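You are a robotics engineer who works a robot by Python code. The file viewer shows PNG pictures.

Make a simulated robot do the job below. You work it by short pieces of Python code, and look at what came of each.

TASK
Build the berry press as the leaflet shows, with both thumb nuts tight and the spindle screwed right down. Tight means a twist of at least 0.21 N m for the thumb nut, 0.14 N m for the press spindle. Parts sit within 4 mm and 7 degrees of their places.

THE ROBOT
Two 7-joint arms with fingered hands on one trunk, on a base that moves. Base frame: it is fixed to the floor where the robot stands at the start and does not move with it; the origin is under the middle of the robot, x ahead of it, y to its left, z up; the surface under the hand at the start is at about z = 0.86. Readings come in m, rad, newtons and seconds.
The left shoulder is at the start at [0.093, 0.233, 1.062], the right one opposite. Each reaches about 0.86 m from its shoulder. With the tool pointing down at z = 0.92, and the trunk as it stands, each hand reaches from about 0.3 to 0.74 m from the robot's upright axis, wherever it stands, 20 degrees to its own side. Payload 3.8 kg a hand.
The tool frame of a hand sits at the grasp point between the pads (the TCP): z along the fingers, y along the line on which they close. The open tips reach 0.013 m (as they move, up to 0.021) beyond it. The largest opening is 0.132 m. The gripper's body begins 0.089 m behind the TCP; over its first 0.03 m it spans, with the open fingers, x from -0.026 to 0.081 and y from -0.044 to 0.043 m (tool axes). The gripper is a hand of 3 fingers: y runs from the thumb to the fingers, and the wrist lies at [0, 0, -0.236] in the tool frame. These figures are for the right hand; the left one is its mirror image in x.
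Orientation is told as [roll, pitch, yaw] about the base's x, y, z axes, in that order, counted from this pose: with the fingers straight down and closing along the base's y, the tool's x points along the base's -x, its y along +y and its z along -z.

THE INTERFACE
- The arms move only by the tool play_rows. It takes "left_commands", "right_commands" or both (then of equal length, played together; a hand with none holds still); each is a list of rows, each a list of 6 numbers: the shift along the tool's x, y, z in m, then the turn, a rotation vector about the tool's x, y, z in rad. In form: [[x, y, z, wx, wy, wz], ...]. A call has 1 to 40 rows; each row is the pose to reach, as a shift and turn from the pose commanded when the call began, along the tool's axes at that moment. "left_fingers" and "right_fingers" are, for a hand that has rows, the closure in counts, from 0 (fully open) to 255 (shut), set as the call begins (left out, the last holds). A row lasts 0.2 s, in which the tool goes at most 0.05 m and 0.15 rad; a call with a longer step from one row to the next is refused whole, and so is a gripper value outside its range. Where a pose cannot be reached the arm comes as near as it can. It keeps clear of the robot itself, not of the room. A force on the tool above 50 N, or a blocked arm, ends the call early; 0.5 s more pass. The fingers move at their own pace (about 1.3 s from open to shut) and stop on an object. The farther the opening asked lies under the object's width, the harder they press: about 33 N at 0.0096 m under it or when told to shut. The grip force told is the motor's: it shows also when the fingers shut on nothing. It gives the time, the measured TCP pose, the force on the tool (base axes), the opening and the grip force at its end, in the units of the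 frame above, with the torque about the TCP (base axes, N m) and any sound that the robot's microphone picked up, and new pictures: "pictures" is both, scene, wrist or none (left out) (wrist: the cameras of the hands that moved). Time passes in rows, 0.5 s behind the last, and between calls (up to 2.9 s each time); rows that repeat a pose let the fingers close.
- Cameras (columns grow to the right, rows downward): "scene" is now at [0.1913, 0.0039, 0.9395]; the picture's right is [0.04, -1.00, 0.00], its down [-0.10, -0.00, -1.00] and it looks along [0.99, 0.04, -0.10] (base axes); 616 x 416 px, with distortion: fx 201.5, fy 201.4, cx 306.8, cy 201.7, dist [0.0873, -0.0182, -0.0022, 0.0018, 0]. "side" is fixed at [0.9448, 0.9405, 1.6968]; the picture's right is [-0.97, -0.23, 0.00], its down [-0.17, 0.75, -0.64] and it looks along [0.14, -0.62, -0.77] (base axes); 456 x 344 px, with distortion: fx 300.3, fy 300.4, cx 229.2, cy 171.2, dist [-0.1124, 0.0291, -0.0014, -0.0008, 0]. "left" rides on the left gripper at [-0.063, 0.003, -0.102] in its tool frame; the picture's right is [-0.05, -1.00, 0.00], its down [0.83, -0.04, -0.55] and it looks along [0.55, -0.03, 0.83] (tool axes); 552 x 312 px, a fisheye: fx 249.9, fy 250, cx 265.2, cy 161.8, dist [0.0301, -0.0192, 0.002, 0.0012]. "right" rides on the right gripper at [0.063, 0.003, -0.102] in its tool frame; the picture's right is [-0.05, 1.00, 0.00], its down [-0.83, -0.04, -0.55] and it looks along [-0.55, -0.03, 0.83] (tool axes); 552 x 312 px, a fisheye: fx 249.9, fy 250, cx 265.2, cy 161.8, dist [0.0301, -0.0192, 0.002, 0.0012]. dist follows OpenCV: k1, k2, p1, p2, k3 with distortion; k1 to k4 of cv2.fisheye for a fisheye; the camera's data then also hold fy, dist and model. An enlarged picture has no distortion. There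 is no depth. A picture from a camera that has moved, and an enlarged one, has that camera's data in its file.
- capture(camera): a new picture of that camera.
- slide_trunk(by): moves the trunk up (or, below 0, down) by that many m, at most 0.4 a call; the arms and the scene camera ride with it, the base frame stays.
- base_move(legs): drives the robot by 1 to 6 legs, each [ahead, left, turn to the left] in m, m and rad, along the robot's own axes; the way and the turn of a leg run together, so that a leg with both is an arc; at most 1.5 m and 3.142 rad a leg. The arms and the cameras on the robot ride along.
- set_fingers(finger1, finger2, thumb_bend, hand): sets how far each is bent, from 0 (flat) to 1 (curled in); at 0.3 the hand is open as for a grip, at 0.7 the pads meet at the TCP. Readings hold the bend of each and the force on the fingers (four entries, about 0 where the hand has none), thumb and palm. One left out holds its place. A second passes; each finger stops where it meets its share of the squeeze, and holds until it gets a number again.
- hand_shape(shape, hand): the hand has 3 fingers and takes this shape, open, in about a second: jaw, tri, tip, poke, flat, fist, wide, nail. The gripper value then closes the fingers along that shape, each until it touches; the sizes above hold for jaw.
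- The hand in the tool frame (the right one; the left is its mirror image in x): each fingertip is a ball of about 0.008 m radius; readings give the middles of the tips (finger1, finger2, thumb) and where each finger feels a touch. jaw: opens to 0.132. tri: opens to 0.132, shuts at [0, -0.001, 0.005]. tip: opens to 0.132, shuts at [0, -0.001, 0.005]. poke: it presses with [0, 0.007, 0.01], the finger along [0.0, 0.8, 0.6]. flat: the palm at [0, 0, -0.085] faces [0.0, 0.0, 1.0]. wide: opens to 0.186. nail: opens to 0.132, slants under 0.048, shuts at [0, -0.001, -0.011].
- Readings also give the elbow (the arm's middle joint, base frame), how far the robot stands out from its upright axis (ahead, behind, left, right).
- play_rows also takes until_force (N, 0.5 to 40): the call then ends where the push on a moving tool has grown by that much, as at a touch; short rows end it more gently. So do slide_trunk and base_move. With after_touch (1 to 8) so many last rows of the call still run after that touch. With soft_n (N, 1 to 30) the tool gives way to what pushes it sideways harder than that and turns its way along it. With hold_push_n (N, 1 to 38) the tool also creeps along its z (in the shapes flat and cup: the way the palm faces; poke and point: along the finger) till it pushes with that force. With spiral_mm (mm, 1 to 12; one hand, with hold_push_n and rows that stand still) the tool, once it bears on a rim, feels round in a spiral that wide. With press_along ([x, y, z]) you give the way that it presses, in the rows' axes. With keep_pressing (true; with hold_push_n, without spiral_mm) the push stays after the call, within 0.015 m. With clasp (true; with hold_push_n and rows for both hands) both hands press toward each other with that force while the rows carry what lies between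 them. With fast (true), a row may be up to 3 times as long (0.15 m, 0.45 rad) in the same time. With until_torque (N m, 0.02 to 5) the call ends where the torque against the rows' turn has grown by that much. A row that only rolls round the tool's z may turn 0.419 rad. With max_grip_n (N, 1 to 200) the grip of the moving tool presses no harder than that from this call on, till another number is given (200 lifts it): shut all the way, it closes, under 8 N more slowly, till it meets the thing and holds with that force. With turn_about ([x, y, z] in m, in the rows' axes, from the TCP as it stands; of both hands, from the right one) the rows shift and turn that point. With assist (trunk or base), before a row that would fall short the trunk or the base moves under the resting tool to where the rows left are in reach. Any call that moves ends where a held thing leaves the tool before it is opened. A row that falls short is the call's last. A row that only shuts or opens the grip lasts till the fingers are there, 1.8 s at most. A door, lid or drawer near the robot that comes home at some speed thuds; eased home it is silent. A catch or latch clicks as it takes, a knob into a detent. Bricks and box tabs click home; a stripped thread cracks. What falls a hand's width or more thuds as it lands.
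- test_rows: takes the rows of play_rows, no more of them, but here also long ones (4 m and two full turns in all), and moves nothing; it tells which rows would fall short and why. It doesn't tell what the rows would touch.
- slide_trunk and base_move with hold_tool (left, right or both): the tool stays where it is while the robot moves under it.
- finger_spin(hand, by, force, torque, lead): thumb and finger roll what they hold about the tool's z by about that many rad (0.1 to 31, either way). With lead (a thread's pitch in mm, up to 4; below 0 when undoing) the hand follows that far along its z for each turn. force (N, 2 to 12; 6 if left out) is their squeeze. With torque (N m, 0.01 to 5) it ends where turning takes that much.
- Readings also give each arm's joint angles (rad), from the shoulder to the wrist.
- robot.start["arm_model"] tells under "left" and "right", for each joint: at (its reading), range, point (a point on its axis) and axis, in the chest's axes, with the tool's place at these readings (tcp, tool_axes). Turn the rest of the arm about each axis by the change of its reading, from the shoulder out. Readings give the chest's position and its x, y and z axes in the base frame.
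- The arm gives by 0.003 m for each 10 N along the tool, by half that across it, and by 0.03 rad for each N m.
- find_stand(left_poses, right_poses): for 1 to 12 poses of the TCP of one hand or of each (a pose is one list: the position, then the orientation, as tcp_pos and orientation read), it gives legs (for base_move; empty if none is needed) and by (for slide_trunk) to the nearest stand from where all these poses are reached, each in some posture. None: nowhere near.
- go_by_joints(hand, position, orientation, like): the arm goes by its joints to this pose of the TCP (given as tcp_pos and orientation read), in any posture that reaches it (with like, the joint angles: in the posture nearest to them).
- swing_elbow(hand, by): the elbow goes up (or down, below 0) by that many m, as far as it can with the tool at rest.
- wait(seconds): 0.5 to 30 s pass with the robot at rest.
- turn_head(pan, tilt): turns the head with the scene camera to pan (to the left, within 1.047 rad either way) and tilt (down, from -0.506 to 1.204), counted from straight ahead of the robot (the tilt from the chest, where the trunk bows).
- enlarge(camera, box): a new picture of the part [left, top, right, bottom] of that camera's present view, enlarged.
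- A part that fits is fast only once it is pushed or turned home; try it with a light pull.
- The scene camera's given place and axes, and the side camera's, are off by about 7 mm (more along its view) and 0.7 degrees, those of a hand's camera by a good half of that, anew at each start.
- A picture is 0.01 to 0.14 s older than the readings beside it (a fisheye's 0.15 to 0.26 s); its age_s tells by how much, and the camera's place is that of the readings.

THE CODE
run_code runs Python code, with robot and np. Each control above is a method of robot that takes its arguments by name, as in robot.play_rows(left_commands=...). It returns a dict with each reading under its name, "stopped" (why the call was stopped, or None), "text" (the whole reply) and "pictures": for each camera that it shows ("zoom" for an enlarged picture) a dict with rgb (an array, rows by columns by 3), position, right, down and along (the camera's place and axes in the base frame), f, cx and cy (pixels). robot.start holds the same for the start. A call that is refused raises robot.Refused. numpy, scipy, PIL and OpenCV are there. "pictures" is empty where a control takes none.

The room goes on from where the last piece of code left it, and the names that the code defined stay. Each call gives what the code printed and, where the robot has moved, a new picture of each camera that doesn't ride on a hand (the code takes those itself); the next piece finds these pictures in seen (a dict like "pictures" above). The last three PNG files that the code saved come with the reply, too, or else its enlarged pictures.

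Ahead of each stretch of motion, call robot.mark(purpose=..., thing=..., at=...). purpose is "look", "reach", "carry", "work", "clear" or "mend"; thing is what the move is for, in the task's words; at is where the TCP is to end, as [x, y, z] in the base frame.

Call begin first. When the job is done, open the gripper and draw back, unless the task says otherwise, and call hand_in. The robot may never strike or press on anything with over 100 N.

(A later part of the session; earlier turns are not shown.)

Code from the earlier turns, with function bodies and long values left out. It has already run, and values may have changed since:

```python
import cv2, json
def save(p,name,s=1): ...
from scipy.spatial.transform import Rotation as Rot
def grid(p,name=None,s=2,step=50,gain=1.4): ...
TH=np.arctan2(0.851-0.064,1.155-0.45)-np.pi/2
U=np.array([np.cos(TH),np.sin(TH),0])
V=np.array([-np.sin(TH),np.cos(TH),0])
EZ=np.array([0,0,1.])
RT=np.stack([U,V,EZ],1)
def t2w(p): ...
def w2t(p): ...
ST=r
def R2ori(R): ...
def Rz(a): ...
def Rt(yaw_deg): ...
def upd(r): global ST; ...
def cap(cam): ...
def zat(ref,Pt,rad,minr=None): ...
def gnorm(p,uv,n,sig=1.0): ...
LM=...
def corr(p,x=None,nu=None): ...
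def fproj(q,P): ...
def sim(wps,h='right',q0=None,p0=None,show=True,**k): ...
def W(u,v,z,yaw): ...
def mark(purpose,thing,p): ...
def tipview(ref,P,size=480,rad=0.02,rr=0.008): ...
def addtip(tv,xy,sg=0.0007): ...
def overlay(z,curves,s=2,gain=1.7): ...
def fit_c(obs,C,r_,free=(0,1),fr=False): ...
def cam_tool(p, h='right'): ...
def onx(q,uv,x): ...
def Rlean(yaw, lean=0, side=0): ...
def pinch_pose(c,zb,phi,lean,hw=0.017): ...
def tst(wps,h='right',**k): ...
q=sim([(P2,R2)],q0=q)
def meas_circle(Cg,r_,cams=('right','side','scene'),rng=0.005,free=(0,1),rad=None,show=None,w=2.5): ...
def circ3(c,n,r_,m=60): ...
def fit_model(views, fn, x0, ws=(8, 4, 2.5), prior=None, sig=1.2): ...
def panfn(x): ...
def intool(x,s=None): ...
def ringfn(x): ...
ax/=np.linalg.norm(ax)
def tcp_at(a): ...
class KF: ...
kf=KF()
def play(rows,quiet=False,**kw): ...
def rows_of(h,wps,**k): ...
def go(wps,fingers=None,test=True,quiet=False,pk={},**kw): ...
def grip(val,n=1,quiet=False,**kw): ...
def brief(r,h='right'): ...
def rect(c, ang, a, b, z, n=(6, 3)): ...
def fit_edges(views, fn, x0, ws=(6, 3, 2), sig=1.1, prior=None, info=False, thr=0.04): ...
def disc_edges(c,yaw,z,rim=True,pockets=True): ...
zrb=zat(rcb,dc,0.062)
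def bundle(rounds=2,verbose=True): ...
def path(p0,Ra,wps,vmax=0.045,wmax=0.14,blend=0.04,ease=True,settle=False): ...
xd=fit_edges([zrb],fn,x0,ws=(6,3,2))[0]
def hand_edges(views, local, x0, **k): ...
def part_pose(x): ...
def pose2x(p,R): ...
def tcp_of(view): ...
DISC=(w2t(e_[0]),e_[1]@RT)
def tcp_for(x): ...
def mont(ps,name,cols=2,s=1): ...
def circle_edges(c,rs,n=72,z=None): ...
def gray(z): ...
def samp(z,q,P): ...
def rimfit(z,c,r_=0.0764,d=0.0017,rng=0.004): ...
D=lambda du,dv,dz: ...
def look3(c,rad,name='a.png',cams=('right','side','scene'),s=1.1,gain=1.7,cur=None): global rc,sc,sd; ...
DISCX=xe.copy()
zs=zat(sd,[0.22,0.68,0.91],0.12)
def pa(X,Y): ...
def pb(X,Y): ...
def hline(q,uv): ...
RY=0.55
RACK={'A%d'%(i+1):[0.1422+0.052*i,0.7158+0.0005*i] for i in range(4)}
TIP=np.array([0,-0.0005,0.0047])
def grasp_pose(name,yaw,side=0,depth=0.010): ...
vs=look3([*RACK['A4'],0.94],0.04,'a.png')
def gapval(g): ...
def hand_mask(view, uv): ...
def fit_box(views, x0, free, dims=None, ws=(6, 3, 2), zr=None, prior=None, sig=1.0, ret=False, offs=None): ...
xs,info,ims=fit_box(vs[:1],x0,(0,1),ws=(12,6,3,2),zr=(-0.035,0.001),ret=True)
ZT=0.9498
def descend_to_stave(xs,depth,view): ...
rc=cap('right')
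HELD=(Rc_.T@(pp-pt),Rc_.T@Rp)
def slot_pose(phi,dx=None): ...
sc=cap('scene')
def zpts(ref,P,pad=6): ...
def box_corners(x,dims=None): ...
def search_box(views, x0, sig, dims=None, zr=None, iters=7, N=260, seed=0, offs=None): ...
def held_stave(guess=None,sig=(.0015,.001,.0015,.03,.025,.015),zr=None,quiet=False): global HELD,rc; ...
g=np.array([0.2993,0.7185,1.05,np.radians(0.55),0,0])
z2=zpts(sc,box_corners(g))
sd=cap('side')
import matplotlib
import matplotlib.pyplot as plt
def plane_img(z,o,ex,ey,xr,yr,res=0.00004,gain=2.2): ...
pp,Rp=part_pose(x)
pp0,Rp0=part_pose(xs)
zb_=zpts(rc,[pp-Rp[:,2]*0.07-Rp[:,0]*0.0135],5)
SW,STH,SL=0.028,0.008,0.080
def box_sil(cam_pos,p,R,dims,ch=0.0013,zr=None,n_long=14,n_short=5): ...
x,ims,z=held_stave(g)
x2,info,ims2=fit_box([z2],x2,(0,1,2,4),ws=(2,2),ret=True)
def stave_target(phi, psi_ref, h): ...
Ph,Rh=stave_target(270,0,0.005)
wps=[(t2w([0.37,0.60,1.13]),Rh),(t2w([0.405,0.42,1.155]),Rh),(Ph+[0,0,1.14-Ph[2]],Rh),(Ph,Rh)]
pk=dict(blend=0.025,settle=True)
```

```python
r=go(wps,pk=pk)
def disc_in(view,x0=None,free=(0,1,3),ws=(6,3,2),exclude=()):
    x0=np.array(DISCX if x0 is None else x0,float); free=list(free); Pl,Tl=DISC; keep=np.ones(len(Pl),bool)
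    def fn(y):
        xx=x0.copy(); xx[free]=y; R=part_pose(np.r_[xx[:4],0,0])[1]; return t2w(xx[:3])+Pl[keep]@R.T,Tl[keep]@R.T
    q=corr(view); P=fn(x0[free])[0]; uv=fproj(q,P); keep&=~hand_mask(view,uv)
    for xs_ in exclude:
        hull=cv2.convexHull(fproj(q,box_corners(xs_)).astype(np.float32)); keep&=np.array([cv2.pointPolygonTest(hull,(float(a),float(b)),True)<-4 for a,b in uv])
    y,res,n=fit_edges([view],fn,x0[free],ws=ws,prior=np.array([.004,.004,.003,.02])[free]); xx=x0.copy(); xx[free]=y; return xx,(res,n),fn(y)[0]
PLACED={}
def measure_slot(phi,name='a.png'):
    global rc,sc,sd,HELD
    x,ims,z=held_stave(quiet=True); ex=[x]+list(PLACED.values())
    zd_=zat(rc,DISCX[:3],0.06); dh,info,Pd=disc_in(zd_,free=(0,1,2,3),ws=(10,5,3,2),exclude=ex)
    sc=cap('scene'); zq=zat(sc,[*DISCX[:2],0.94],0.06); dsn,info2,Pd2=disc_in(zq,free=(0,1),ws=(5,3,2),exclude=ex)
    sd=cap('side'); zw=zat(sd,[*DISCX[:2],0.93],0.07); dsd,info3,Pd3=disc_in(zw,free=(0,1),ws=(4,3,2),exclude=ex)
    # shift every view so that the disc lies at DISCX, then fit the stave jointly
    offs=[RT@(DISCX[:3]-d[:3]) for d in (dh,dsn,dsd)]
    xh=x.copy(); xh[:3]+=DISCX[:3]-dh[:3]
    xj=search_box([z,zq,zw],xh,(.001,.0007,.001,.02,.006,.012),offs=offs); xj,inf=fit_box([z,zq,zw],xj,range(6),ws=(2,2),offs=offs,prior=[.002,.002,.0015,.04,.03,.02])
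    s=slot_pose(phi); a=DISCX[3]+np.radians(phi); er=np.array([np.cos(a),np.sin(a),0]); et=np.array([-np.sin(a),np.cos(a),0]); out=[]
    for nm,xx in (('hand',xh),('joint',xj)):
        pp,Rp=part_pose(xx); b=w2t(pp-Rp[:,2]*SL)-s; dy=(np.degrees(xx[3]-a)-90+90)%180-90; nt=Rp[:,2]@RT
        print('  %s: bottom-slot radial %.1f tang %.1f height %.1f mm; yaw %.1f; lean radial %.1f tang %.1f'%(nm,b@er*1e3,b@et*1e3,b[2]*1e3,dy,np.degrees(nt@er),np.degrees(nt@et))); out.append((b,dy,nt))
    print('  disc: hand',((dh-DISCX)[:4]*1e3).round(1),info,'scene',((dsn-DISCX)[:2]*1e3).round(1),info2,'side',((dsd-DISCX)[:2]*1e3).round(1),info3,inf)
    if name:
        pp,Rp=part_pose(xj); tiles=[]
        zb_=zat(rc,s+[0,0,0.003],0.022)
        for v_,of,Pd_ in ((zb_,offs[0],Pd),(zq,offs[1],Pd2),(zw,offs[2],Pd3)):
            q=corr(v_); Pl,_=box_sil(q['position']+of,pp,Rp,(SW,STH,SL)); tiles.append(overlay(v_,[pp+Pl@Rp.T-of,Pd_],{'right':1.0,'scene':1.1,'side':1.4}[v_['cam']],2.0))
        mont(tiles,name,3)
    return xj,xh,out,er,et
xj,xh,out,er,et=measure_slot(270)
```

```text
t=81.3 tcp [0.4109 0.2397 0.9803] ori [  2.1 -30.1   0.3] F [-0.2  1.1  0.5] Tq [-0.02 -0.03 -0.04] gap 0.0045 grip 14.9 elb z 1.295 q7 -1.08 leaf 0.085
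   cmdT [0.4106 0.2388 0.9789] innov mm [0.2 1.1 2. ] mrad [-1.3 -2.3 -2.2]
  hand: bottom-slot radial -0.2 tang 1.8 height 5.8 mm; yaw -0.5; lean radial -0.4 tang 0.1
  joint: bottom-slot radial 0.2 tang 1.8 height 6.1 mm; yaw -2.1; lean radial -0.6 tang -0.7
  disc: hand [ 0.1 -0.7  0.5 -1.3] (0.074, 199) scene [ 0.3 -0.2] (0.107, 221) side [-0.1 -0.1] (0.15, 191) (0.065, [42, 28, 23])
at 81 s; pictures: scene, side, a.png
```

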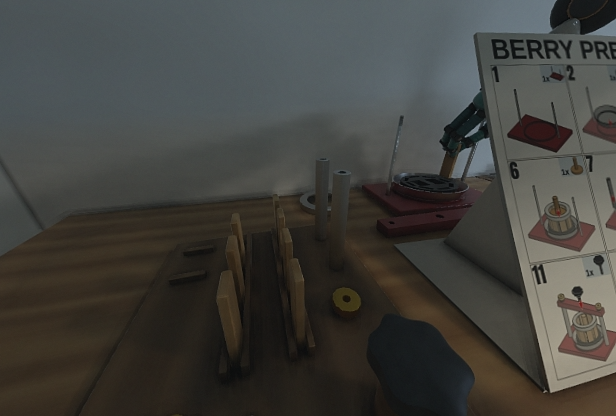

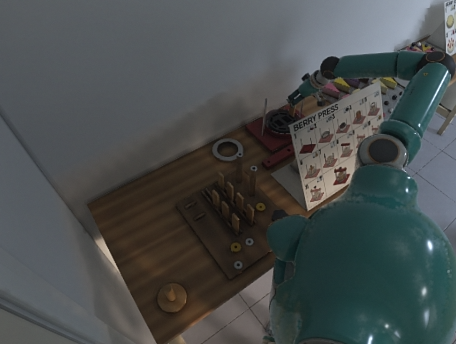

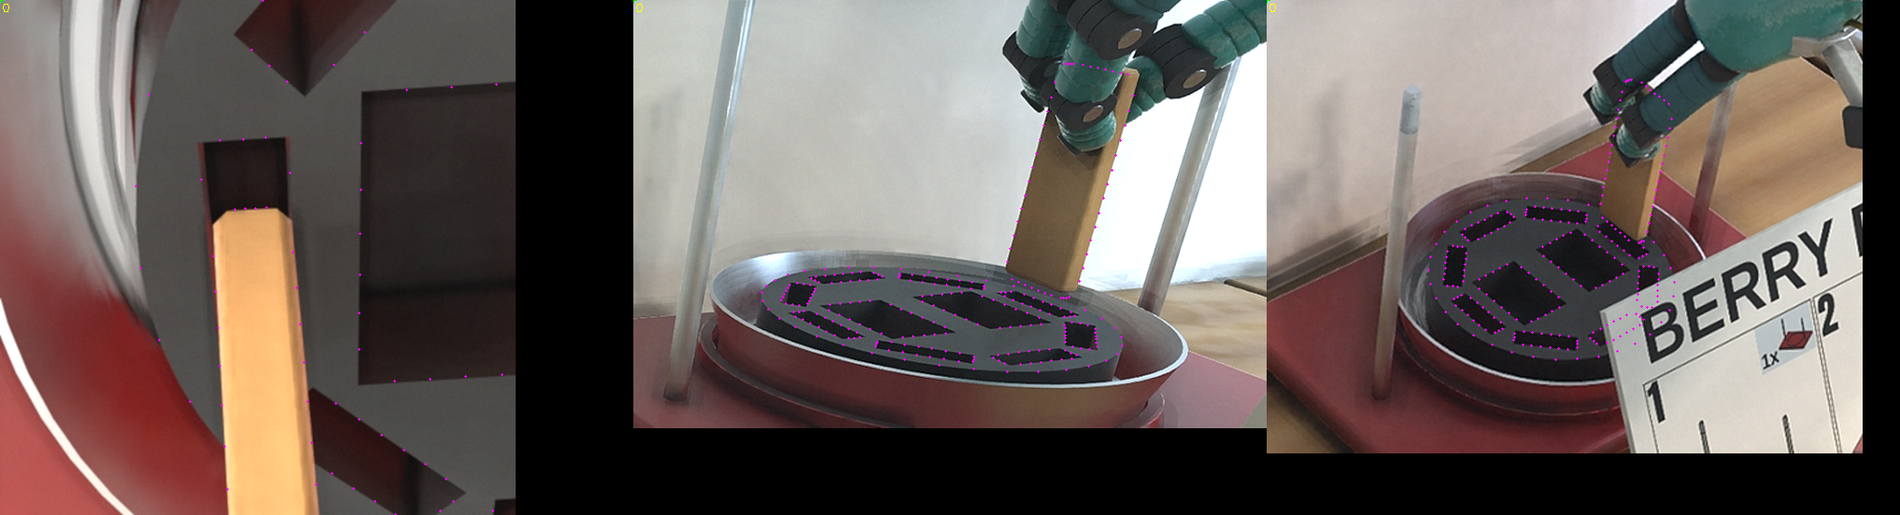

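```python
def box_sil(cam_pos,p,R,dims,ch=0.0013,zr=None):
    w,t,L=dims; half=np.array([w/2,t/2,L/2]); c=np.array([0,0,-L/2]); e=R.T@(cam_pos-p)-c; P=[];Tg=[]
    for a in range(3):
        b,d=[i for i in range(3) if i!=a]; tg=np.eye(3)[a]
        vs_=np.array([[sb*(half[b]-i*ch),sd_*(half[d]-(1-i)*ch)] for sb in(-1,1) for sd_ in(-1,1) for i in(0,1)])
        e2=e[[b,d]]
        if abs(e2[0])<half[b] and abs(e2[1])<half[d]: continue
        dv=vs_-e2; m=-e2/np.linalg.norm(e2); ang=np.arctan2(m[0]*dv[:,1]-m[1]*dv[:,0],dv@m)
        for k in (ang.argmin(),ang.argmax()):
            n=(12,6,16)[a]
            for s in np.linspace(-1,1,n+2)[1:-1]:
                q=np.zeros(3); q[a]=s*(half[a]-ch); q[b],q[d]=vs_[k]
                if zr is not None and not (zr[0]<=q[2]+c[2]<=zr[1]): continue
                P.append(q+c); Tg.append(tg)
    return np.array(P),np.array(Tg)
def measure_slot(phi,name='a.png',h=None):
    global rc,sc,sd,HELD
    x,ims,z=held_stave(quiet=True); ex=[x]+list(PLACED.values())
    zd_=zat(rc,DISCX[:3],0.06); dh,info,Pd=disc_in(zd_,free=(0,1,2,3),ws=(10,5,3,2),exclude=ex)
    sc=cap('scene'); zq=zat(sc,[*DISCX[:2],0.94],0.06); dsn,info2,Pd2=disc_in(zq,free=(0,1),ws=(5,3,2),exclude=ex)
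    sd=cap('side'); zw=zat(sd,[*DISCX[:2],0.93],0.07); dsd,info3,Pd3=disc_in(zw,free=(0,1),ws=(4,3,2),exclude=ex)
    offs=[RT@(DISCX[:3]-d[:3]) for d in (dh,dsn,dsd)]
    xh=x.copy(); xh[:3]+=DISCX[:3]-dh[:3]
    # scale the hand solution about the camera (its one weak direction) and score in the fixed cameras
    cp=corr(z)['position']+offs[0]; pp,Rp=part_pose(xh); bt=pp-Rp[:,2]*SL; ray_=(bt-cp)/np.linalg.norm(bt-cp); sco=[]; T_=np.arange(-0.007,0.007,0.0002)
    for t in T_:
        s_=0
        for v_,of in ((zq,offs[1]),(zw,offs[2])):
            q=corr(v_); q['position']=q['position']+of; Pl,Tl=box_sil(q['position'],pp,Rp,(SW,STH,SL),zr=(-0.081,-0.035)); P=pp+ray_*t+Pl@Rp.T
            uv=fproj(q,P); tt=fproj(q,P+Tl@Rp.T*1e-4)-uv; n=np.c_[tt[:,1],-tt[:,0]]; n/=np.linalg.norm(n,axis=1,keepdims=True); s_+=np.sqrt(gnorm(v_,uv,n,1.5)).sum()
        sco.append(s_)
    tb=T_[np.argmax(sco)]; x1=xh.copy(); x1[:3]+=(ray_*tb)@RT
    V3=[z,zq,zw]; zr=(-0.081,-0.025)
    xj=search_box(V3,x1,(.0006,.0006,.0006,.015,.006,.006),offs=offs,zr=zr); xj,inf=fit_box(V3,xj,range(6),ws=(2,2),offs=offs,zr=zr,prior=[.001,.001,.001,.02,.01,.01])
    s=slot_pose(phi); a=DISCX[3]+np.radians(phi); er=np.array([np.cos(a),np.sin(a),0]); et=np.array([-np.sin(a),np.cos(a),0]); out=[]
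    for nm,xx in (('hand',xh),('ray%+.1f'%(tb*1e3),x1),('joint',xj)):
        pp,Rp=part_pose(xx); b=w2t(pp-Rp[:,2]*SL)-s; dy=(np.degrees(xx[3]-a)-90+90)%180-90; nt=Rp[:,2]@RT
        print('  %s: foot-slot radial %.1f tang %.1f height %.1f mm; yaw %.1f; lean radial %.1f tang %.1f'%(nm,b@er*1e3,b@et*1e3,b[2]*1e3,dy,np.degrees(nt@er),np.degrees(nt@et))); out.append((b,dy,nt))
    print('  disc: hand',((dh-DISCX)[:4]*1e3).round(1),info,'scene',((dsn-DISCX)[:2]*1e3).round(1),info2,'side',((dsd-DISCX)[:2]*1e3).round(1),info3,inf)
    if name:
        pp,Rp=part_pose(xj); tiles=[]; zb_=zat(rc,s+[0,0,0.003],0.022)
        for v_,of,Pd_ in ((zb_,offs[0],Pd),(zq,offs[1],Pd2),(zw,offs[2],Pd3)):
            q=corr(v_); Pl,_=box_sil(q['position']+of,pp,Rp,(SW,STH,SL)); c=t2w(s+[0,0,0.008])-of; uv=fproj(q,c[None])[0]; hw=v_['f']*0.026/np.dot(c-q['position'],q['along']); k=480/(2*hw)
            M=np.array([[k,0,240-k*uv[0]],[0,k,240-k*uv[1]]]); o=cv2.warpAffine(np.clip(v_['rgb']*2.0,0,255).astype(np.uint8),M,(480,480),flags=cv2.INTER_CUBIC)
            for P_,col in ((pp+Pl@Rp.T-of,(255,0,255)),(Pd_,(0,255,255))):
                for w_ in fproj(q,P_): a_=M@[w_[0],w_[1],1]; cv2.circle(o,(int(round(a_[0])),int(round(a_[1]))),1,col,-1)
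            tiles.append({'rgb':o})
        mont(tiles,name,3)
    return xj,xh,out,er,et
xj,xh,out,er,et=measure_slot(270)
```

```text
hand: foot-slot radial -0.0 tang 1.8 height 6.1 mm; yaw -1.2; lean radial -0.5 tang -0.8
  ray-0.2: foot-slot radial -0.0 tang 1.6 height 6.3 mm; yaw -1.2; lean radial -0.5 tang -0.8
  joint: foot-slot radial 0.1 tang 1.8 height 8.2 mm; yaw -2.1; lean radial -0.5 tang -0.7
  disc: hand [ 0.1 -0.7  0.5 -1.2] (0.073, 199) scene [ 0.3 -0.2] (0.109, 221) side [-0.1 -0.1] (0.155, 194) (0.109, [25, 39, 37])
at 81 s; pictures: a.png
```

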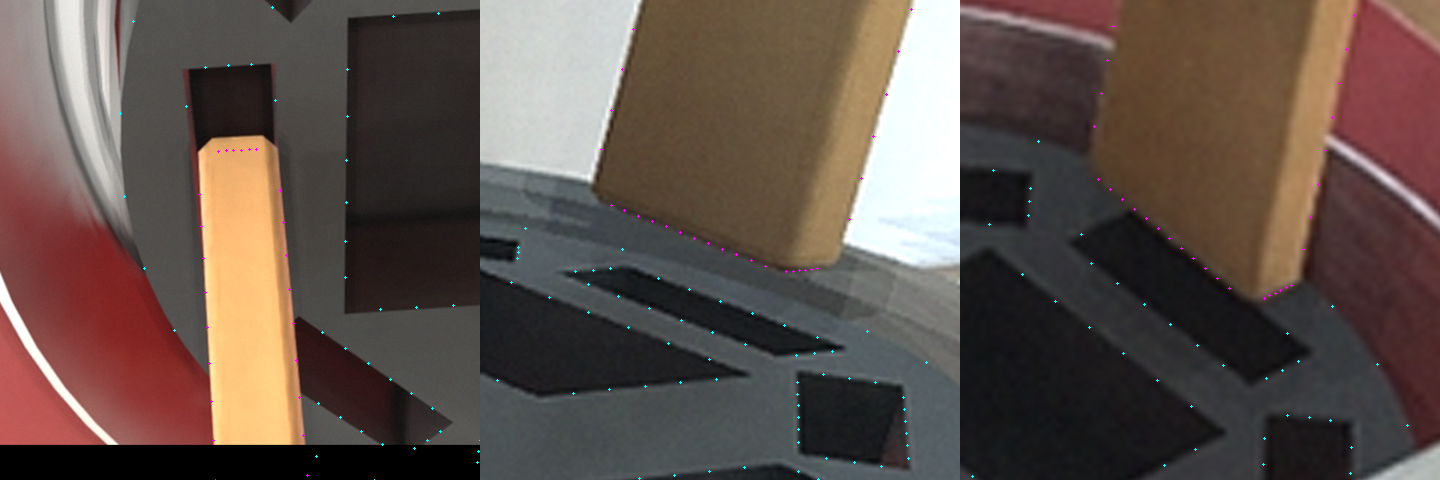

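```python
def rest():
    r=upd(robot.wait(seconds=0.5)); kf.update(r); return r
r=rest(); brief(r)
xj,xh,out,er,et=measure_slot(270)
```

```text
t=81.8 tcp [0.411  0.2399 0.9804] ori [  2.1 -30.1   0.3] F [ 0.1 -0.1  0.9] Tq [-0.03  0.02  0.03] gap 0.0045 grip 15.3 elb z 1.295 q7 -1.08 leaf 0.085
  hand: foot-slot radial -0.0 tang 1.8 height 8.1 mm; yaw -1.2; lean radial -0.5 tang -1.1
  ray-0.0: foot-slot radial -0.0 tang 1.8 height 8.1 mm; yaw -1.2; lean radial -0.5 tang -1.1
  joint: foot-slot radial 0.1 tang 1.8 height 8.2 mm; yaw -2.0; lean radial -0.5 tang -0.5
  disc: hand [ 0.1 -0.5 -1.2 -0.8] (0.073, 197) scene [ 0.3 -0.1] (0.107, 220) side [-0.1 -0.1] (0.157, 192) (0.098, [27, 37, 38])
at 82 s; pictures: scene, side, a.png
```

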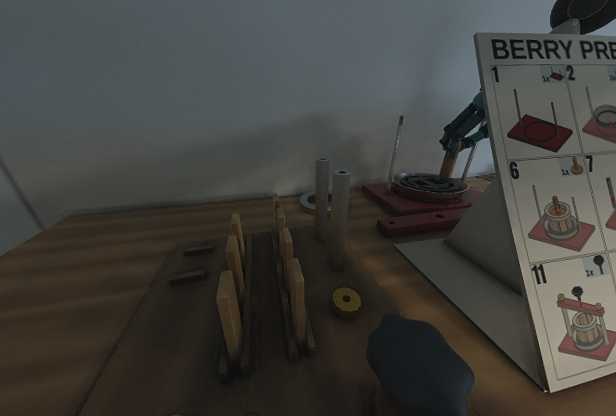

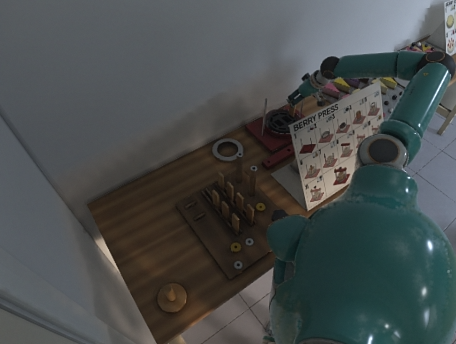

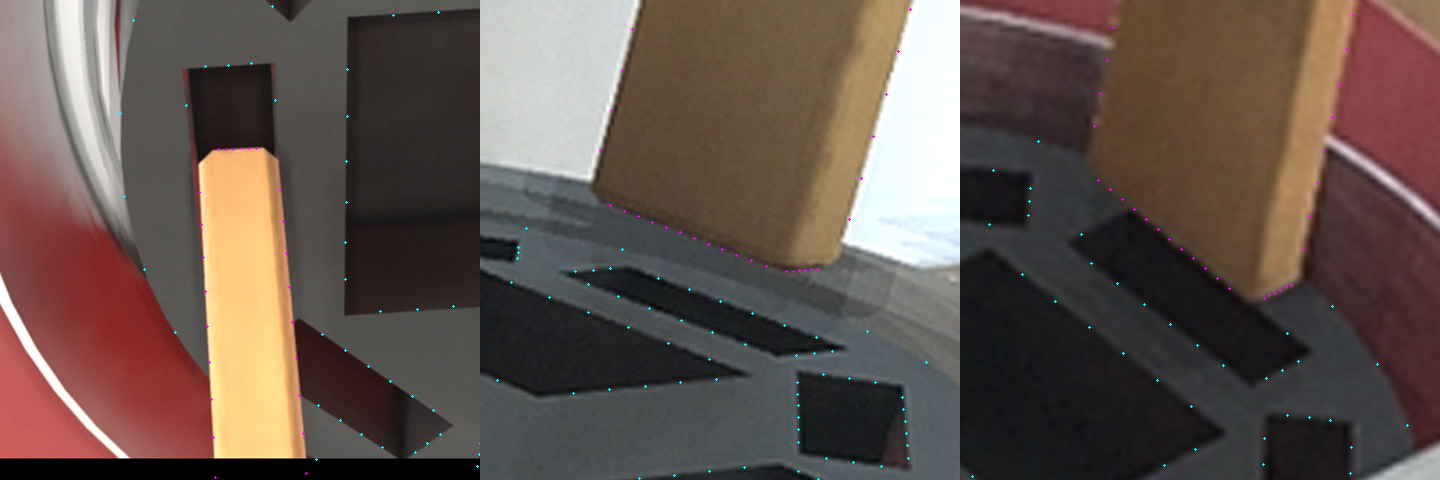

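```python
def insert(xj,out,depth=0.021,force=3.0,lean=True):
    b,dy,nt=out[-1]; dy=(out[0][1]+out[-1][1])/2; p0,Ra=kf.p.copy(),kf.R.copy()
    pp,Rp=p0+Ra@HELD[0],Ra@HELD[1]; foot=pp-Rp[:,2]*SL
    rv=np.cross(nt,EZ)@RT.T*(1 if lean and np.hypot(nt[0],nt[1])>0.02 else 0)+EZ*np.radians(-dy); Rc_=Rot.from_rotvec(rv).as_matrix()
    p1=foot+Rc_@(p0-foot)-D(b[0],b[1],0); R1=Rc_@Ra
    r=go([(p1+D(0,0,-max(b[2]-0.003,0)),R1),(p1+D(0,0,-b[2]-depth),R1)],pk=dict(vmax=0.004,blend=0.001,ease=False),until_force=force)
    sunk=(p1[2]-kf.p[2])-b[2]; print('  foot below the disc top by about %.1f mm'%(sunk*1e3),r['right_finger forces']); return r,sunk
r,sunk=insert(xj,out)
xj,xh,out,er,et=measure_slot(270)
```

```text
t=84.0 tcp [0.4103 0.2377 0.958 ] ori [  2.  -30.3   2.2] F [ 0.6 -0.1  0.5] Tq [-0.03 -0.03 -0.04] gap 0.0046 grip 15.1 elb z 1.293 q7 -1.11 leaf 0.069
   > stopped in row 8 (right hand): the force on the tool changed by as much as was asked; the commanded pose now lies on the row's line, as far along as the tool got
   cmdT [0.4092 0.2388 0.958 ] innov mm [ 1.4 -1.3  0. ] mrad [-1.9 -4.5  2.7]
  foot below the disc top by about 13.1 mm [7.2, 6.9, 0.0, 0.0, 14.0, 0.0]
  hand: foot-slot radial 0.1 tang -0.1 height -14.3 mm; yaw 1.1; lean radial -0.5 tang -0.9
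  ray+0.2: foot-slot radial 0.1 tang 0.1 height -14.4 mm; yaw 1.1; lean radial -0.5 tang -0.9
  joint: foot-slot radial 0.2 tang 0.1 height -13.4 mm; yaw 0.0; lean radial -0.4 tang -0.4
  disc: hand [-0.8 -0.5 -0.1 -0.3] (0.071, 178) scene [ 0.5 -0.4] (0.107, 179) side [-0.2 -0. ] (0.151, 169) (0.115, [21, 27, 24])
at 84 s; pictures: scene, side, a.png
```

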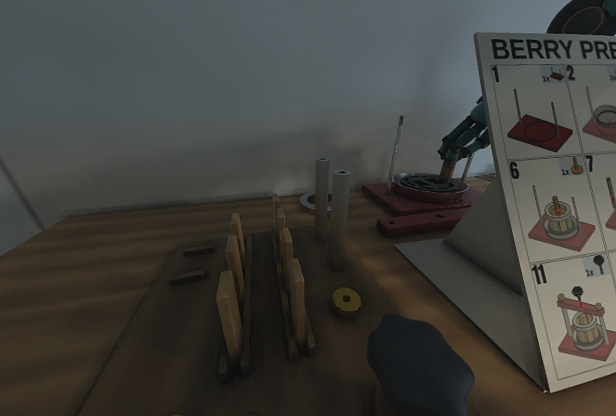

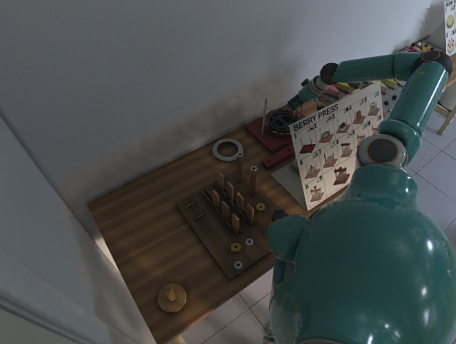

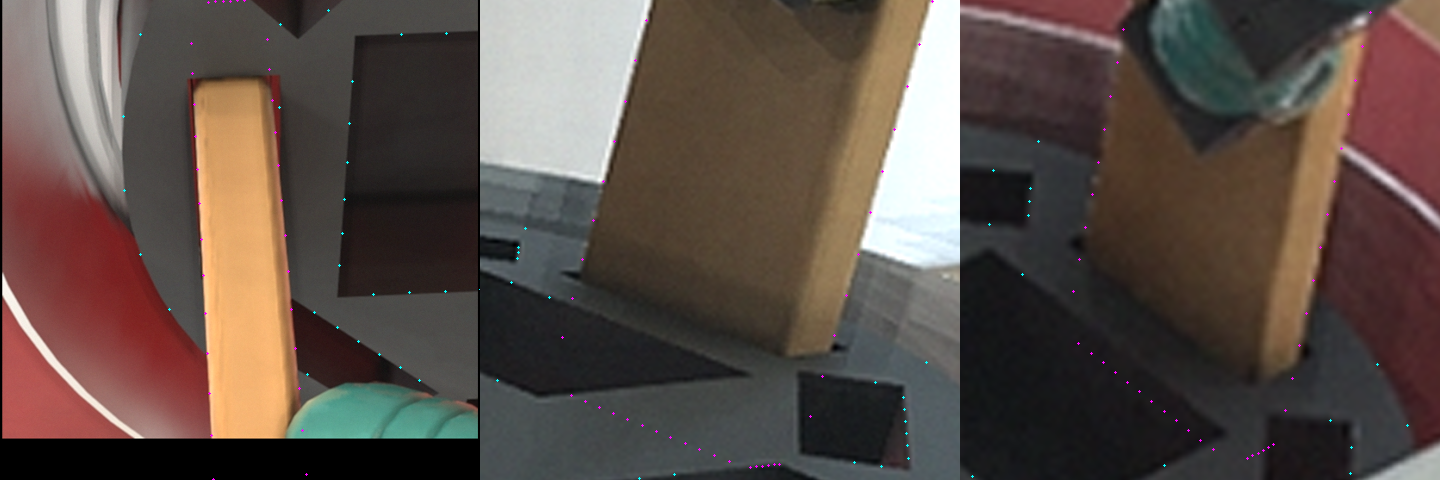

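```python
def release_stave(phi,gap=0.016):
    mark('clear','stave',w2t(kf.p+[0,0,0.12]))
    r=grip(gapval(gap),quiet=True); s=slot_pose(phi); PLACED[phi]=np.array([s[0],s[1],s[2]+SL-0.015,DISCX[3]+np.radians(phi+90),0,0]); return r
def slerpR(Ra,Rb,t): return Ra@Rot.from_rotvec(Rot.from_matrix(Ra.T@Rb).as_rotvec()*t).as_matrix()
def to_rack(name,yaw=0,gap=0.018):
    Pg,Rg=grasp_pose(name,yaw,0,0.010); mark('reach','stave',w2t(Pg)); p0,Ra=kf.p.copy(),kf.R.copy(); t0=w2t(p0)
    wps=[(t2w([t0[0],t0[1],1.095]),Ra),(t2w([0.5*(t0[0]+RACK[name][0])+0.02,0.50,1.095]),slerpR(Ra,Rg,0.55)),(t2w([*w2t(Pg)[:2],1.05]),Rg),(Pg+[0,0,0.028],Rg)]
    r=go(wps,fingers=gapval(gap),pk=dict(blend=0.035),quiet=True)
    if r['stopped']: brief(r); raise RuntimeError('stopped')
    r=rest(); brief(r)
def see_stave(name):
    global rc
    rc=cap('right'); x0=np.array([*RACK[name],ZT-0.0012,np.radians(RY),0,0]); z=zpts(rc,box_corners(x0)[::2],22)
    x=search_box([z],x0,(.0012,.0012,1e-6,1e-6,1e-6,1e-6),zr=(-0.012,0.001),iters=5); x,info,ims=fit_box([z],x,(0,1),ws=(2,2),zr=(-0.012,0.001),ret=True)
    print('  rack stave off',((x-x0)[:2]*1e3).round(1),info,'tcp(cam)',w2t(tcp_of(rc)[0])); return x,ims
def check_placed(name=None,ref=None):
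    global sd,sc
    sd=cap('side'); sc=cap('scene'); V2=[zat(sd,[*DISCX[:2],0.935],0.07),zat(sc,[*DISCX[:2],0.935],0.058)]
    cur=[box_corners(x)[::2] for x in PLACED.values()]
    tiles=[overlay(z,cur,1.4 if z['cam']=='side' else 1.1) for z in V2]
    if name: mont(tiles,name,2)
    return tiles
release_stave(270); to_rack('A3'); xs,ims=see_stave('A3'); mont(ims+check_placed(),'a.png',3)
```

```text
t=89.7 tcp [0.2469 0.7171 0.9729] ori [ 0.1 -0.2  0.8] F [ 0.6 -0.1  0.6] Tq [ 0.02 -0.01 -0.01] gap 0.0177 grip 0.1 elb z 1.254 q7 0.14 leaf 0.116
  rack stave off [ 0.7 -0.2] (0.025, [22]) tcp(cam) [0.2466 0.7175 0.9734]
at 90 s; pictures: scene, side, a.png
```

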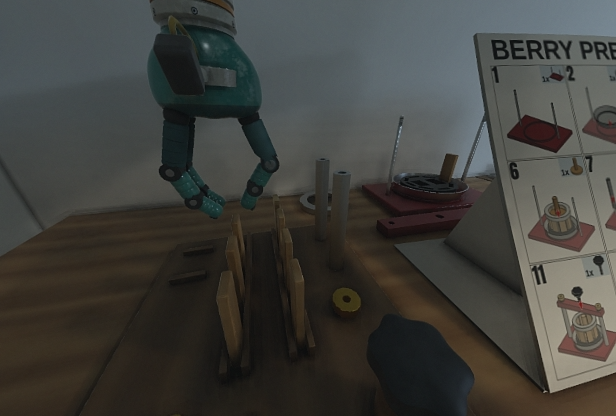

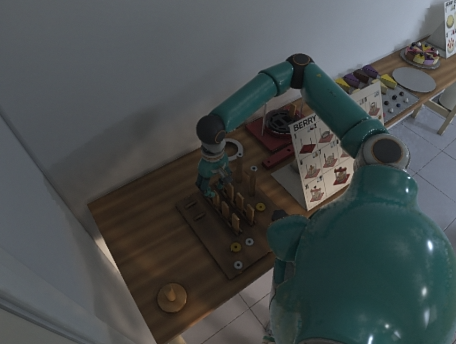

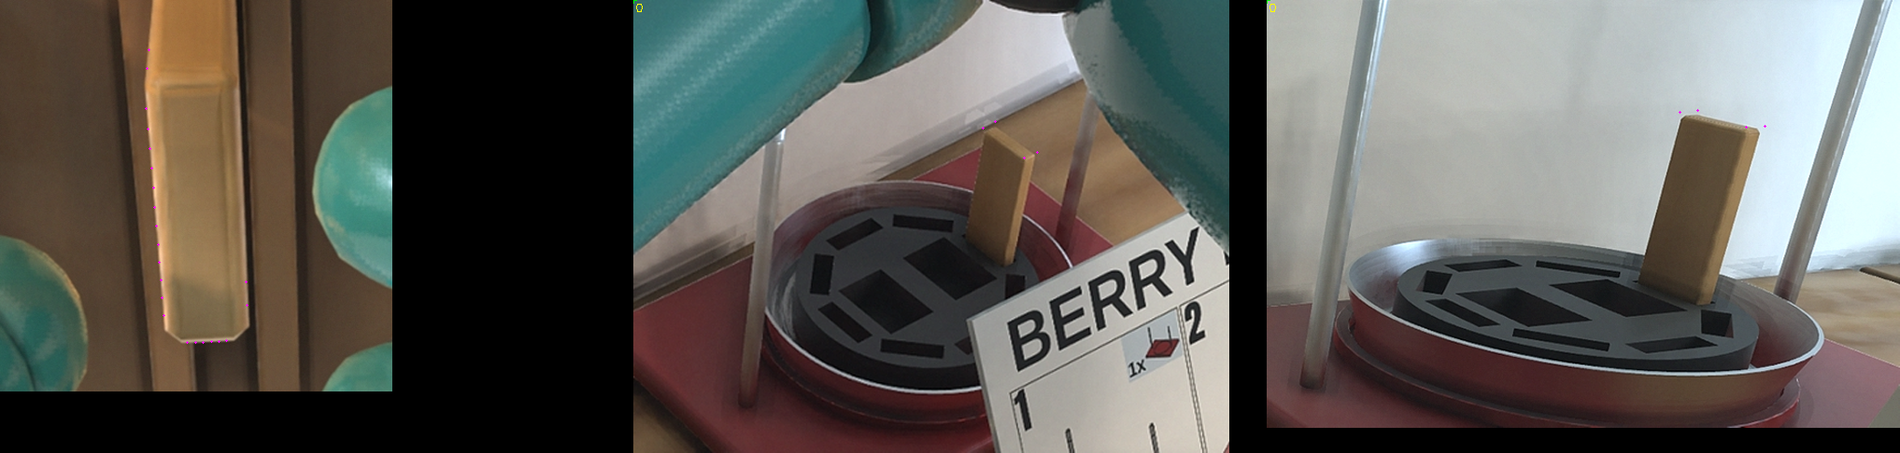

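```python
def pick(xs,depth=0.010):
    global HELD,rc
    pt,Rc_=tcp_of(rc); tgt=t2w([xs[0],xs[1],xs[2]-depth])-Rc_@TIP; d=tgt-pt; dl=d.copy(); dl[2]*=0.5
    r=go([(kf.p+dl,kf.R),(kf.p+d,kf.R)],pk=dict(vmax=0.016,blend=0.004),quiet=True)
    if r['stopped']: brief(r); raise RuntimeError('stopped')
    r=grip(255,max_grip_n=15)
    if not(0.003<r['right_finger_gap']<0.008): raise RuntimeError('grip')
    pp,Rp=part_pose(xs); HELD=(Rc_.T@(pp-(pt+d)),Rc_.T@Rp); H0=HELD
    x,ims,z=held_stave(sig=(.001,.001,.001,.03,.03,.004),zr=(-0.066,0.001))
    if np.abs(x[4:]).max()>0.12: HELD=H0
    return ims
def carry(phi,psi):
    Ph,Rh=stave_target(phi,psi,0.006); th=w2t(Ph); mark('carry','stave',[th[0],th[1],th[2]-0.021]); p0,Ra=kf.p.copy(),kf.R.copy(); t0=w2t(p0)
    wps=[(t2w([t0[0],t0[1],1.075]),Ra),(t2w([max(0.30,t0[0]+0.03),0.59,1.105]),slerpR(Ra,Rh,0.3)),(t2w([0.358,0.39,1.10]),slerpR(Ra,Rh,0.8)),(t2w([th[0],th[1],1.085]),Rh),(Ph,Rh)]
    r=go(wps,pk=dict(blend=0.025),quiet=True)
    if r['stopped']: brief(r); raise RuntimeError('stopped')
    r=rest(); brief(r)
ims=pick(xs); mont(ims,'b.png'); carry(315,45); xj,xh,out,er,et=measure_slot(315)
```

```text
grip: stop None gap 0.0045 N 15.0 tips [[0.0124, 0.0108, 0.0047], [-0.0124, 0.0088, 0.0045], [0.0002, -0.0096, 0.0042]] ff [6.6, 6.8, 0.1, 0.0, 13.0, 0.0] bend [0.69, 0.69, 0.68] F [ 0.7 -0.   0.4]
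stave top [0.2464 0.7155 0.9494] yaw,tilts deg [0.3 0.2 0.1] (0.03, [41]) in tool [ 0.     -0.0009 -0.0069] bottom [0.2463 0.7158 0.8694]
t=97.5 tcp [0.4459 0.2538 0.982 ] ori [-0.1 -0.4 45.9] F [ 1.1 -0.3  0.4] Tq [0.   0.01 0.  ] gap 0.0045 grip 15.1 elb z 1.267 q7 -2.15 leaf 0.127
  hand: foot-slot radial 1.1 tang 1.2 height 6.7 mm; yaw -0.0; lean radial -2.2 tang -0.2
  ray+0.4: foot-slot radial 1.1 tang 1.4 height 6.3 mm; yaw -0.0; lean radial -2.2 tang -0.2
  joint: foot-slot radial 1.6 tang 1.2 height 6.6 mm; yaw -2.5; lean radial -2.2 tang 0.6
  disc: hand [-0.8 -1.3 -0.2 -1.5] (0.064, 119) scene [ 0.3 -0.2] (0.106, 182) side [-0.2 -0. ] (0.159, 155) (0.124, [25, 36, 39])
at 98 s; pictures: scene, side, b.png, a.png
```

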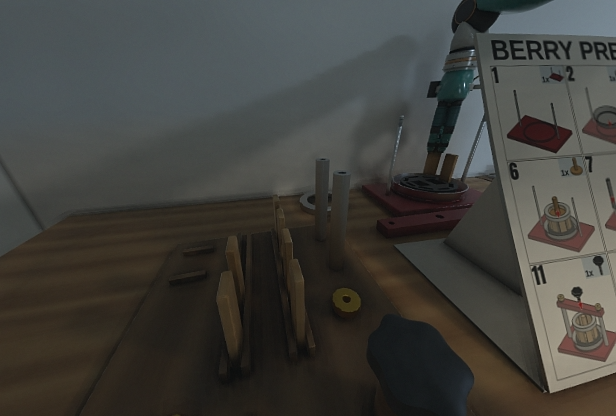

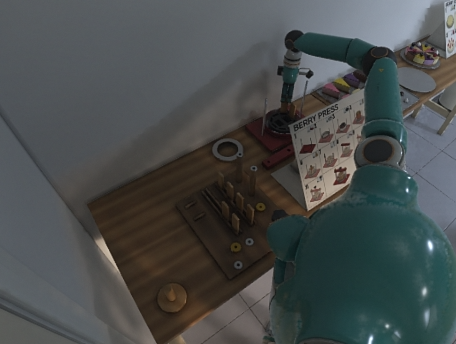

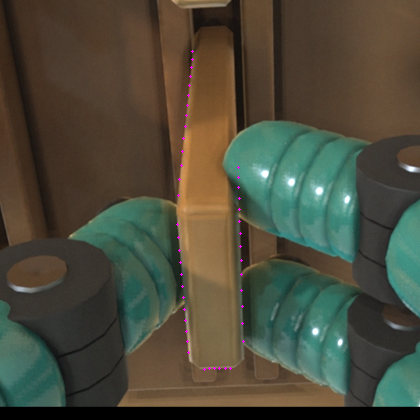

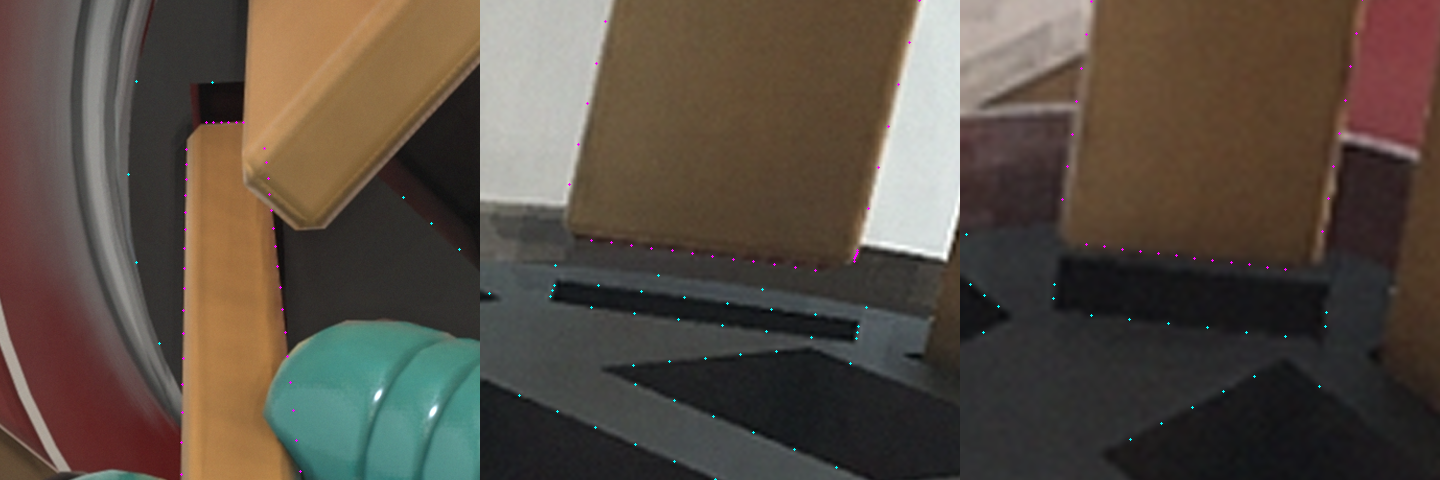

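```python
def insert(xj,out,depth=0.020,force=3.0):
    b=0.65*out[1][0]+0.35*out[2][0]; nt=out[1][2]; dy=0.75*out[0][1]+0.25*out[2][1]; p0,Ra=kf.p.copy(),kf.R.copy()
    pp,Rp=p0+Ra@HELD[0],Ra@HELD[1]; foot=pp-Rp[:,2]*SL
    rv=np.cross(nt,EZ)@RT.T*(0.8 if np.hypot(nt[0],nt[1])>0.02 else 0)+EZ*np.radians(-dy); Rc_=Rot.from_rotvec(rv).as_matrix()
    p1=foot+Rc_@(p0-foot)-D(b[0],b[1],0); R1=Rc_@Ra
    r=go([(p1+D(0,0,-max(b[2]-0.0035,0)),R1),(p1+D(0,0,-b[2]-depth),R1)],pk=dict(vmax=0.004,wmax=0.02,blend=0.001,ease=False),until_force=force,quiet=True)
    brief(r); sunk=(p1[2]-kf.p[2])-b[2]; print('  foot below the disc top by about %.1f mm'%(sunk*1e3)); return r,sunk
def finish(phi,nxt,yaw=0,gap=0.018):
    global xs
    r,sunk=insert(xj,out)
    if sunk<0.010: print('NOT IN'); measure_slot(phi); return False
    release_stave(phi)
    if nxt: to_rack(nxt,yaw,gap); xs,ims=see_stave(nxt); mont(ims+check_placed(),'b.png',3)
    return True
ok=finish(315,'A2')
```

```text
t=99.9 tcp [0.4441 0.2518 0.9631] ori [ 1.8 -0.1 46.2] F [-0.3  0.7 -0.6] Tq [ 0.    0.   -0.03] gap 0.0048 grip 14.6 elb z 1.256 q7 -2.20 leaf 0.117
   > stopped in row 8 (right hand): the force on the tool changed by as much as was asked; the commanded pose now lies on the row's line, as far along as the tool got
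  foot below the disc top by about 12.6 mm
t=106.4 tcp [0.1944 0.7148 0.9754] ori [-0.  -0.1  0.9] F [-0.8  0.1  0. ] Tq [-0.   -0.04  0.01] gap 0.0173 grip 0.0 elb z 1.252 q7 0.33 leaf 0.114
  rack stave off [-1.2 -1.1] (0.028, [34]) tcp(cam) [0.1923 0.7138 0.9734]
at 106 s; pictures: scene, side, b.png
```

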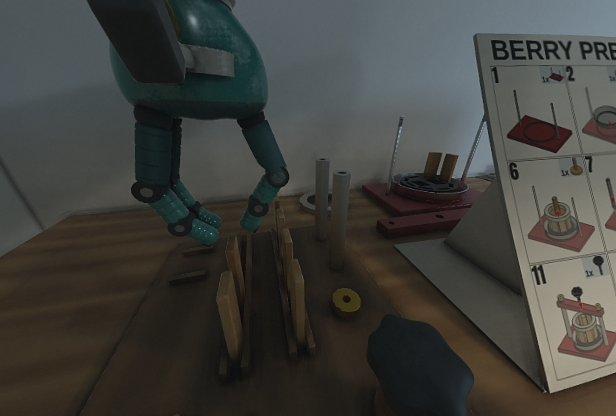

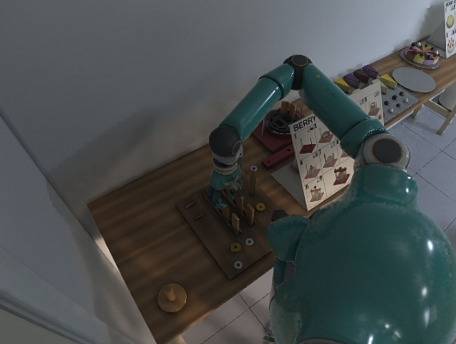

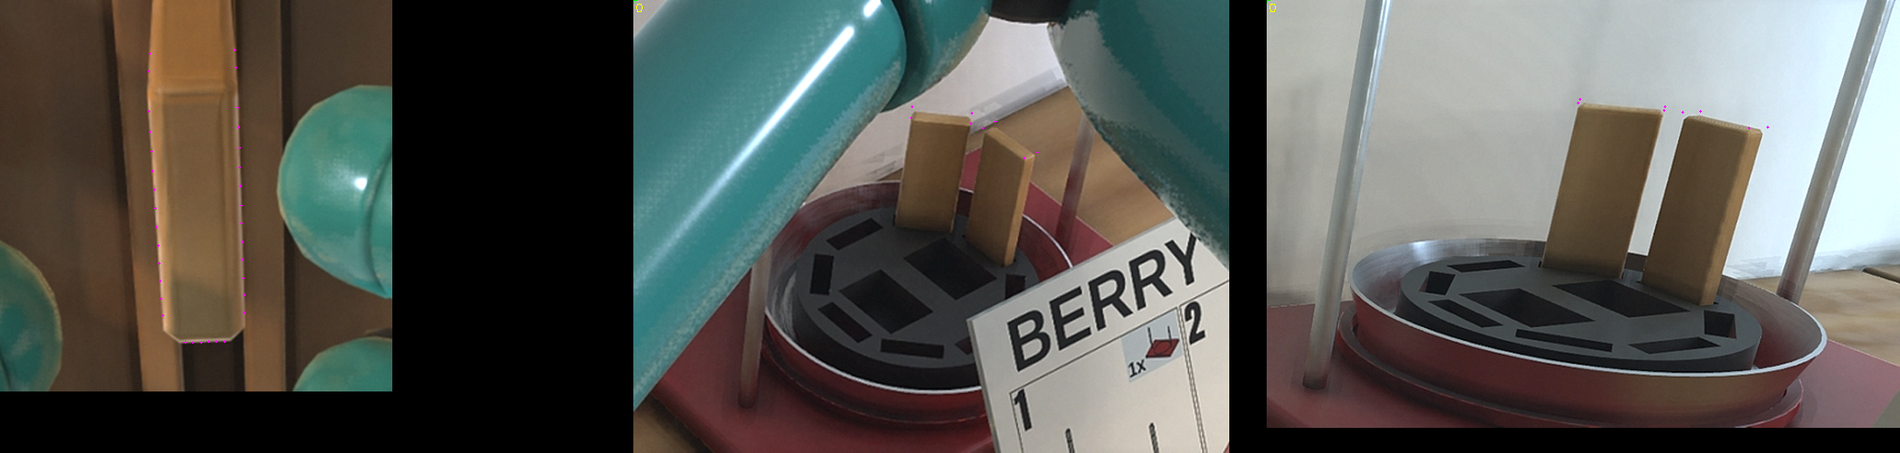

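```python
ims=pick(xs); carry(225,-45); xj,xh,out,er,et=measure_slot(225)
```

```text
grip: stop None gap 0.0049 N 15.3 tips [[0.0119, 0.0087, 0.0053], [-0.0118, 0.0091, 0.0056], [0.0004, -0.0109, 0.0041]] ff [5.7, 6.3, 0.1, 0.0, 11.6, 0.0] bend [0.69, 0.7, 0.68] F [ 0.3 -0.6  0.4]
stave top [0.193  0.7165 0.9502] yaw,tilts deg [-1.3 -0.9 -0.2] (0.029, [53]) in tool [ 0.0003 -0.0016 -0.0081] bottom [0.1933 0.7152 0.8702]
t=113.8 tcp [0.3816 0.2532 0.9821] ori [  1.1  -0.2 -42.7] F [-0.   0.6 -0.4] Tq [0.02 0.01 0.  ] gap 0.0048 grip 14.8 elb z 1.294 q7 -0.51 leaf 0.130
  hand: foot-slot radial 1.6 tang 0.2 height 8.3 mm; yaw 0.3; lean radial -1.7 tang -0.4
  ray+0.6: foot-slot radial 1.6 tang 0.4 height 7.7 mm; yaw 0.3; lean radial -1.7 tang -0.4
  joint: foot-slot radial 1.5 tang 0.4 height 7.8 mm; yaw 0.6; lean radial -1.7 tang -0.4
  disc: hand [-1.1  0.7 -0.4 -2.6] (0.07, 143) scene [ 0.2 -0.1] (0.107, 140) side [-0.2 -0. ] (0.143, 136) (0.084, [28, 32, 30])
at 114 s; pictures: scene, side, a.png
```

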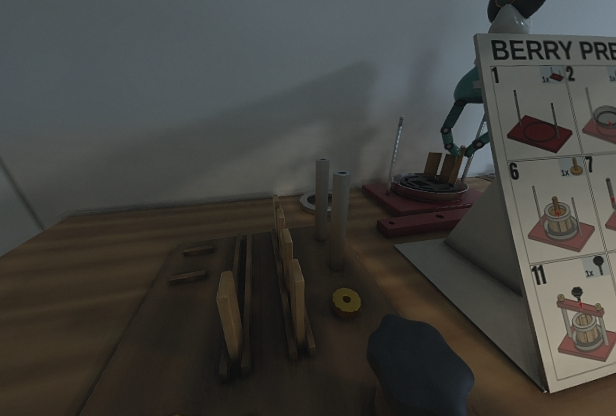

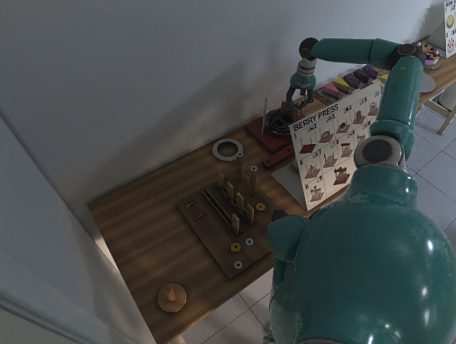

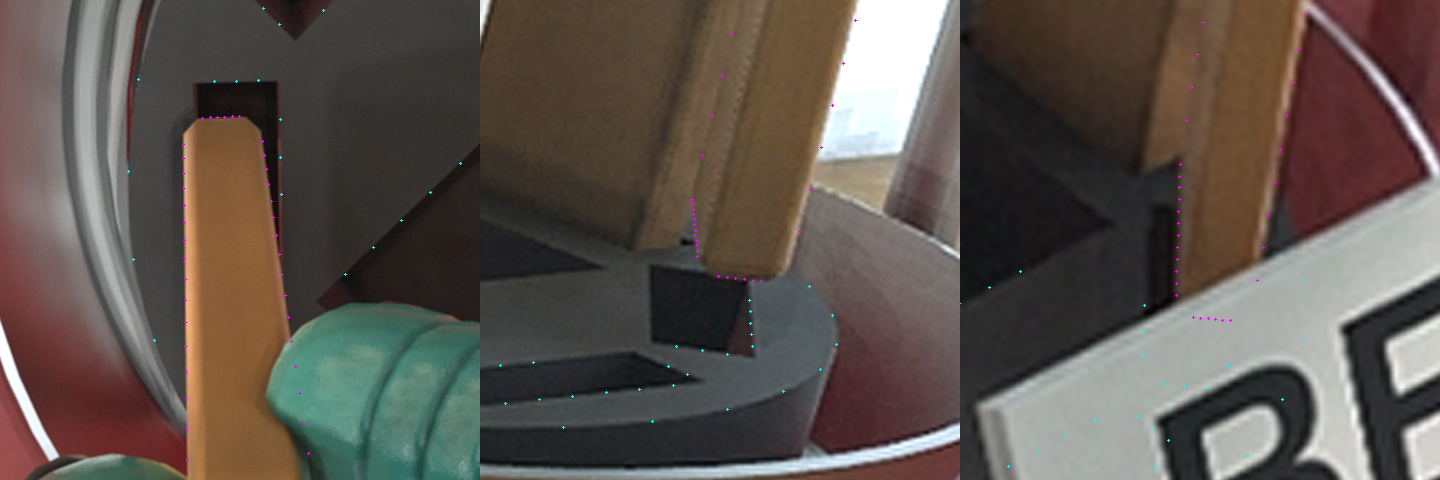

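```python
ok=finish(225,'B4',gap=0.016)
qt=cam_tool(rc); print('sleeve B in tool',tcp_of(rc)[1].T@(t2w(LM['slvB'][0])-tcp_of(rc)[0]),ST['right_fingertips']); save(grid(rc,s=2),'a.png')
```

```text
t=116.1 tcp [0.3818 0.2533 0.9599] ori [  2.5   0.1 -42.9] F [-0.1 -0.5  0.1] Tq [ 0.02 -0.01  0.  ] gap 0.005 grip 14.7 elb z 1.288 q7 -0.52 leaf 0.118
   > stopped in row 8 (right hand): the force on the tool changed by as much as was asked; the commanded pose now lies on the row's line, as far along as the tool got
  foot below the disc top by about 13.7 mm
t=122.1 tcp [0.298  0.6619 0.9734] ori [-0.2 -0.1  0.5] F [ 1.3 -0.1 -0.2] Tq [ 0.    0.03 -0.01] gap 0.0155 grip 0.0 elb z 1.228 q7 -0.05 leaf 0.094
  rack stave off [-0.9  0.2] (0.023, [22]) tcp(cam) [0.2977 0.6621 0.9723]
sleeve B in tool [ 0.0074 -0.0696 -0.0332] [[0.0118, 0.0163, 0.0049], [-0.0122, 0.0153, 0.0062], [0.0005, -0.0161, 0.0044]]
at 122 s; pictures: scene, side, b.png, a.png
```

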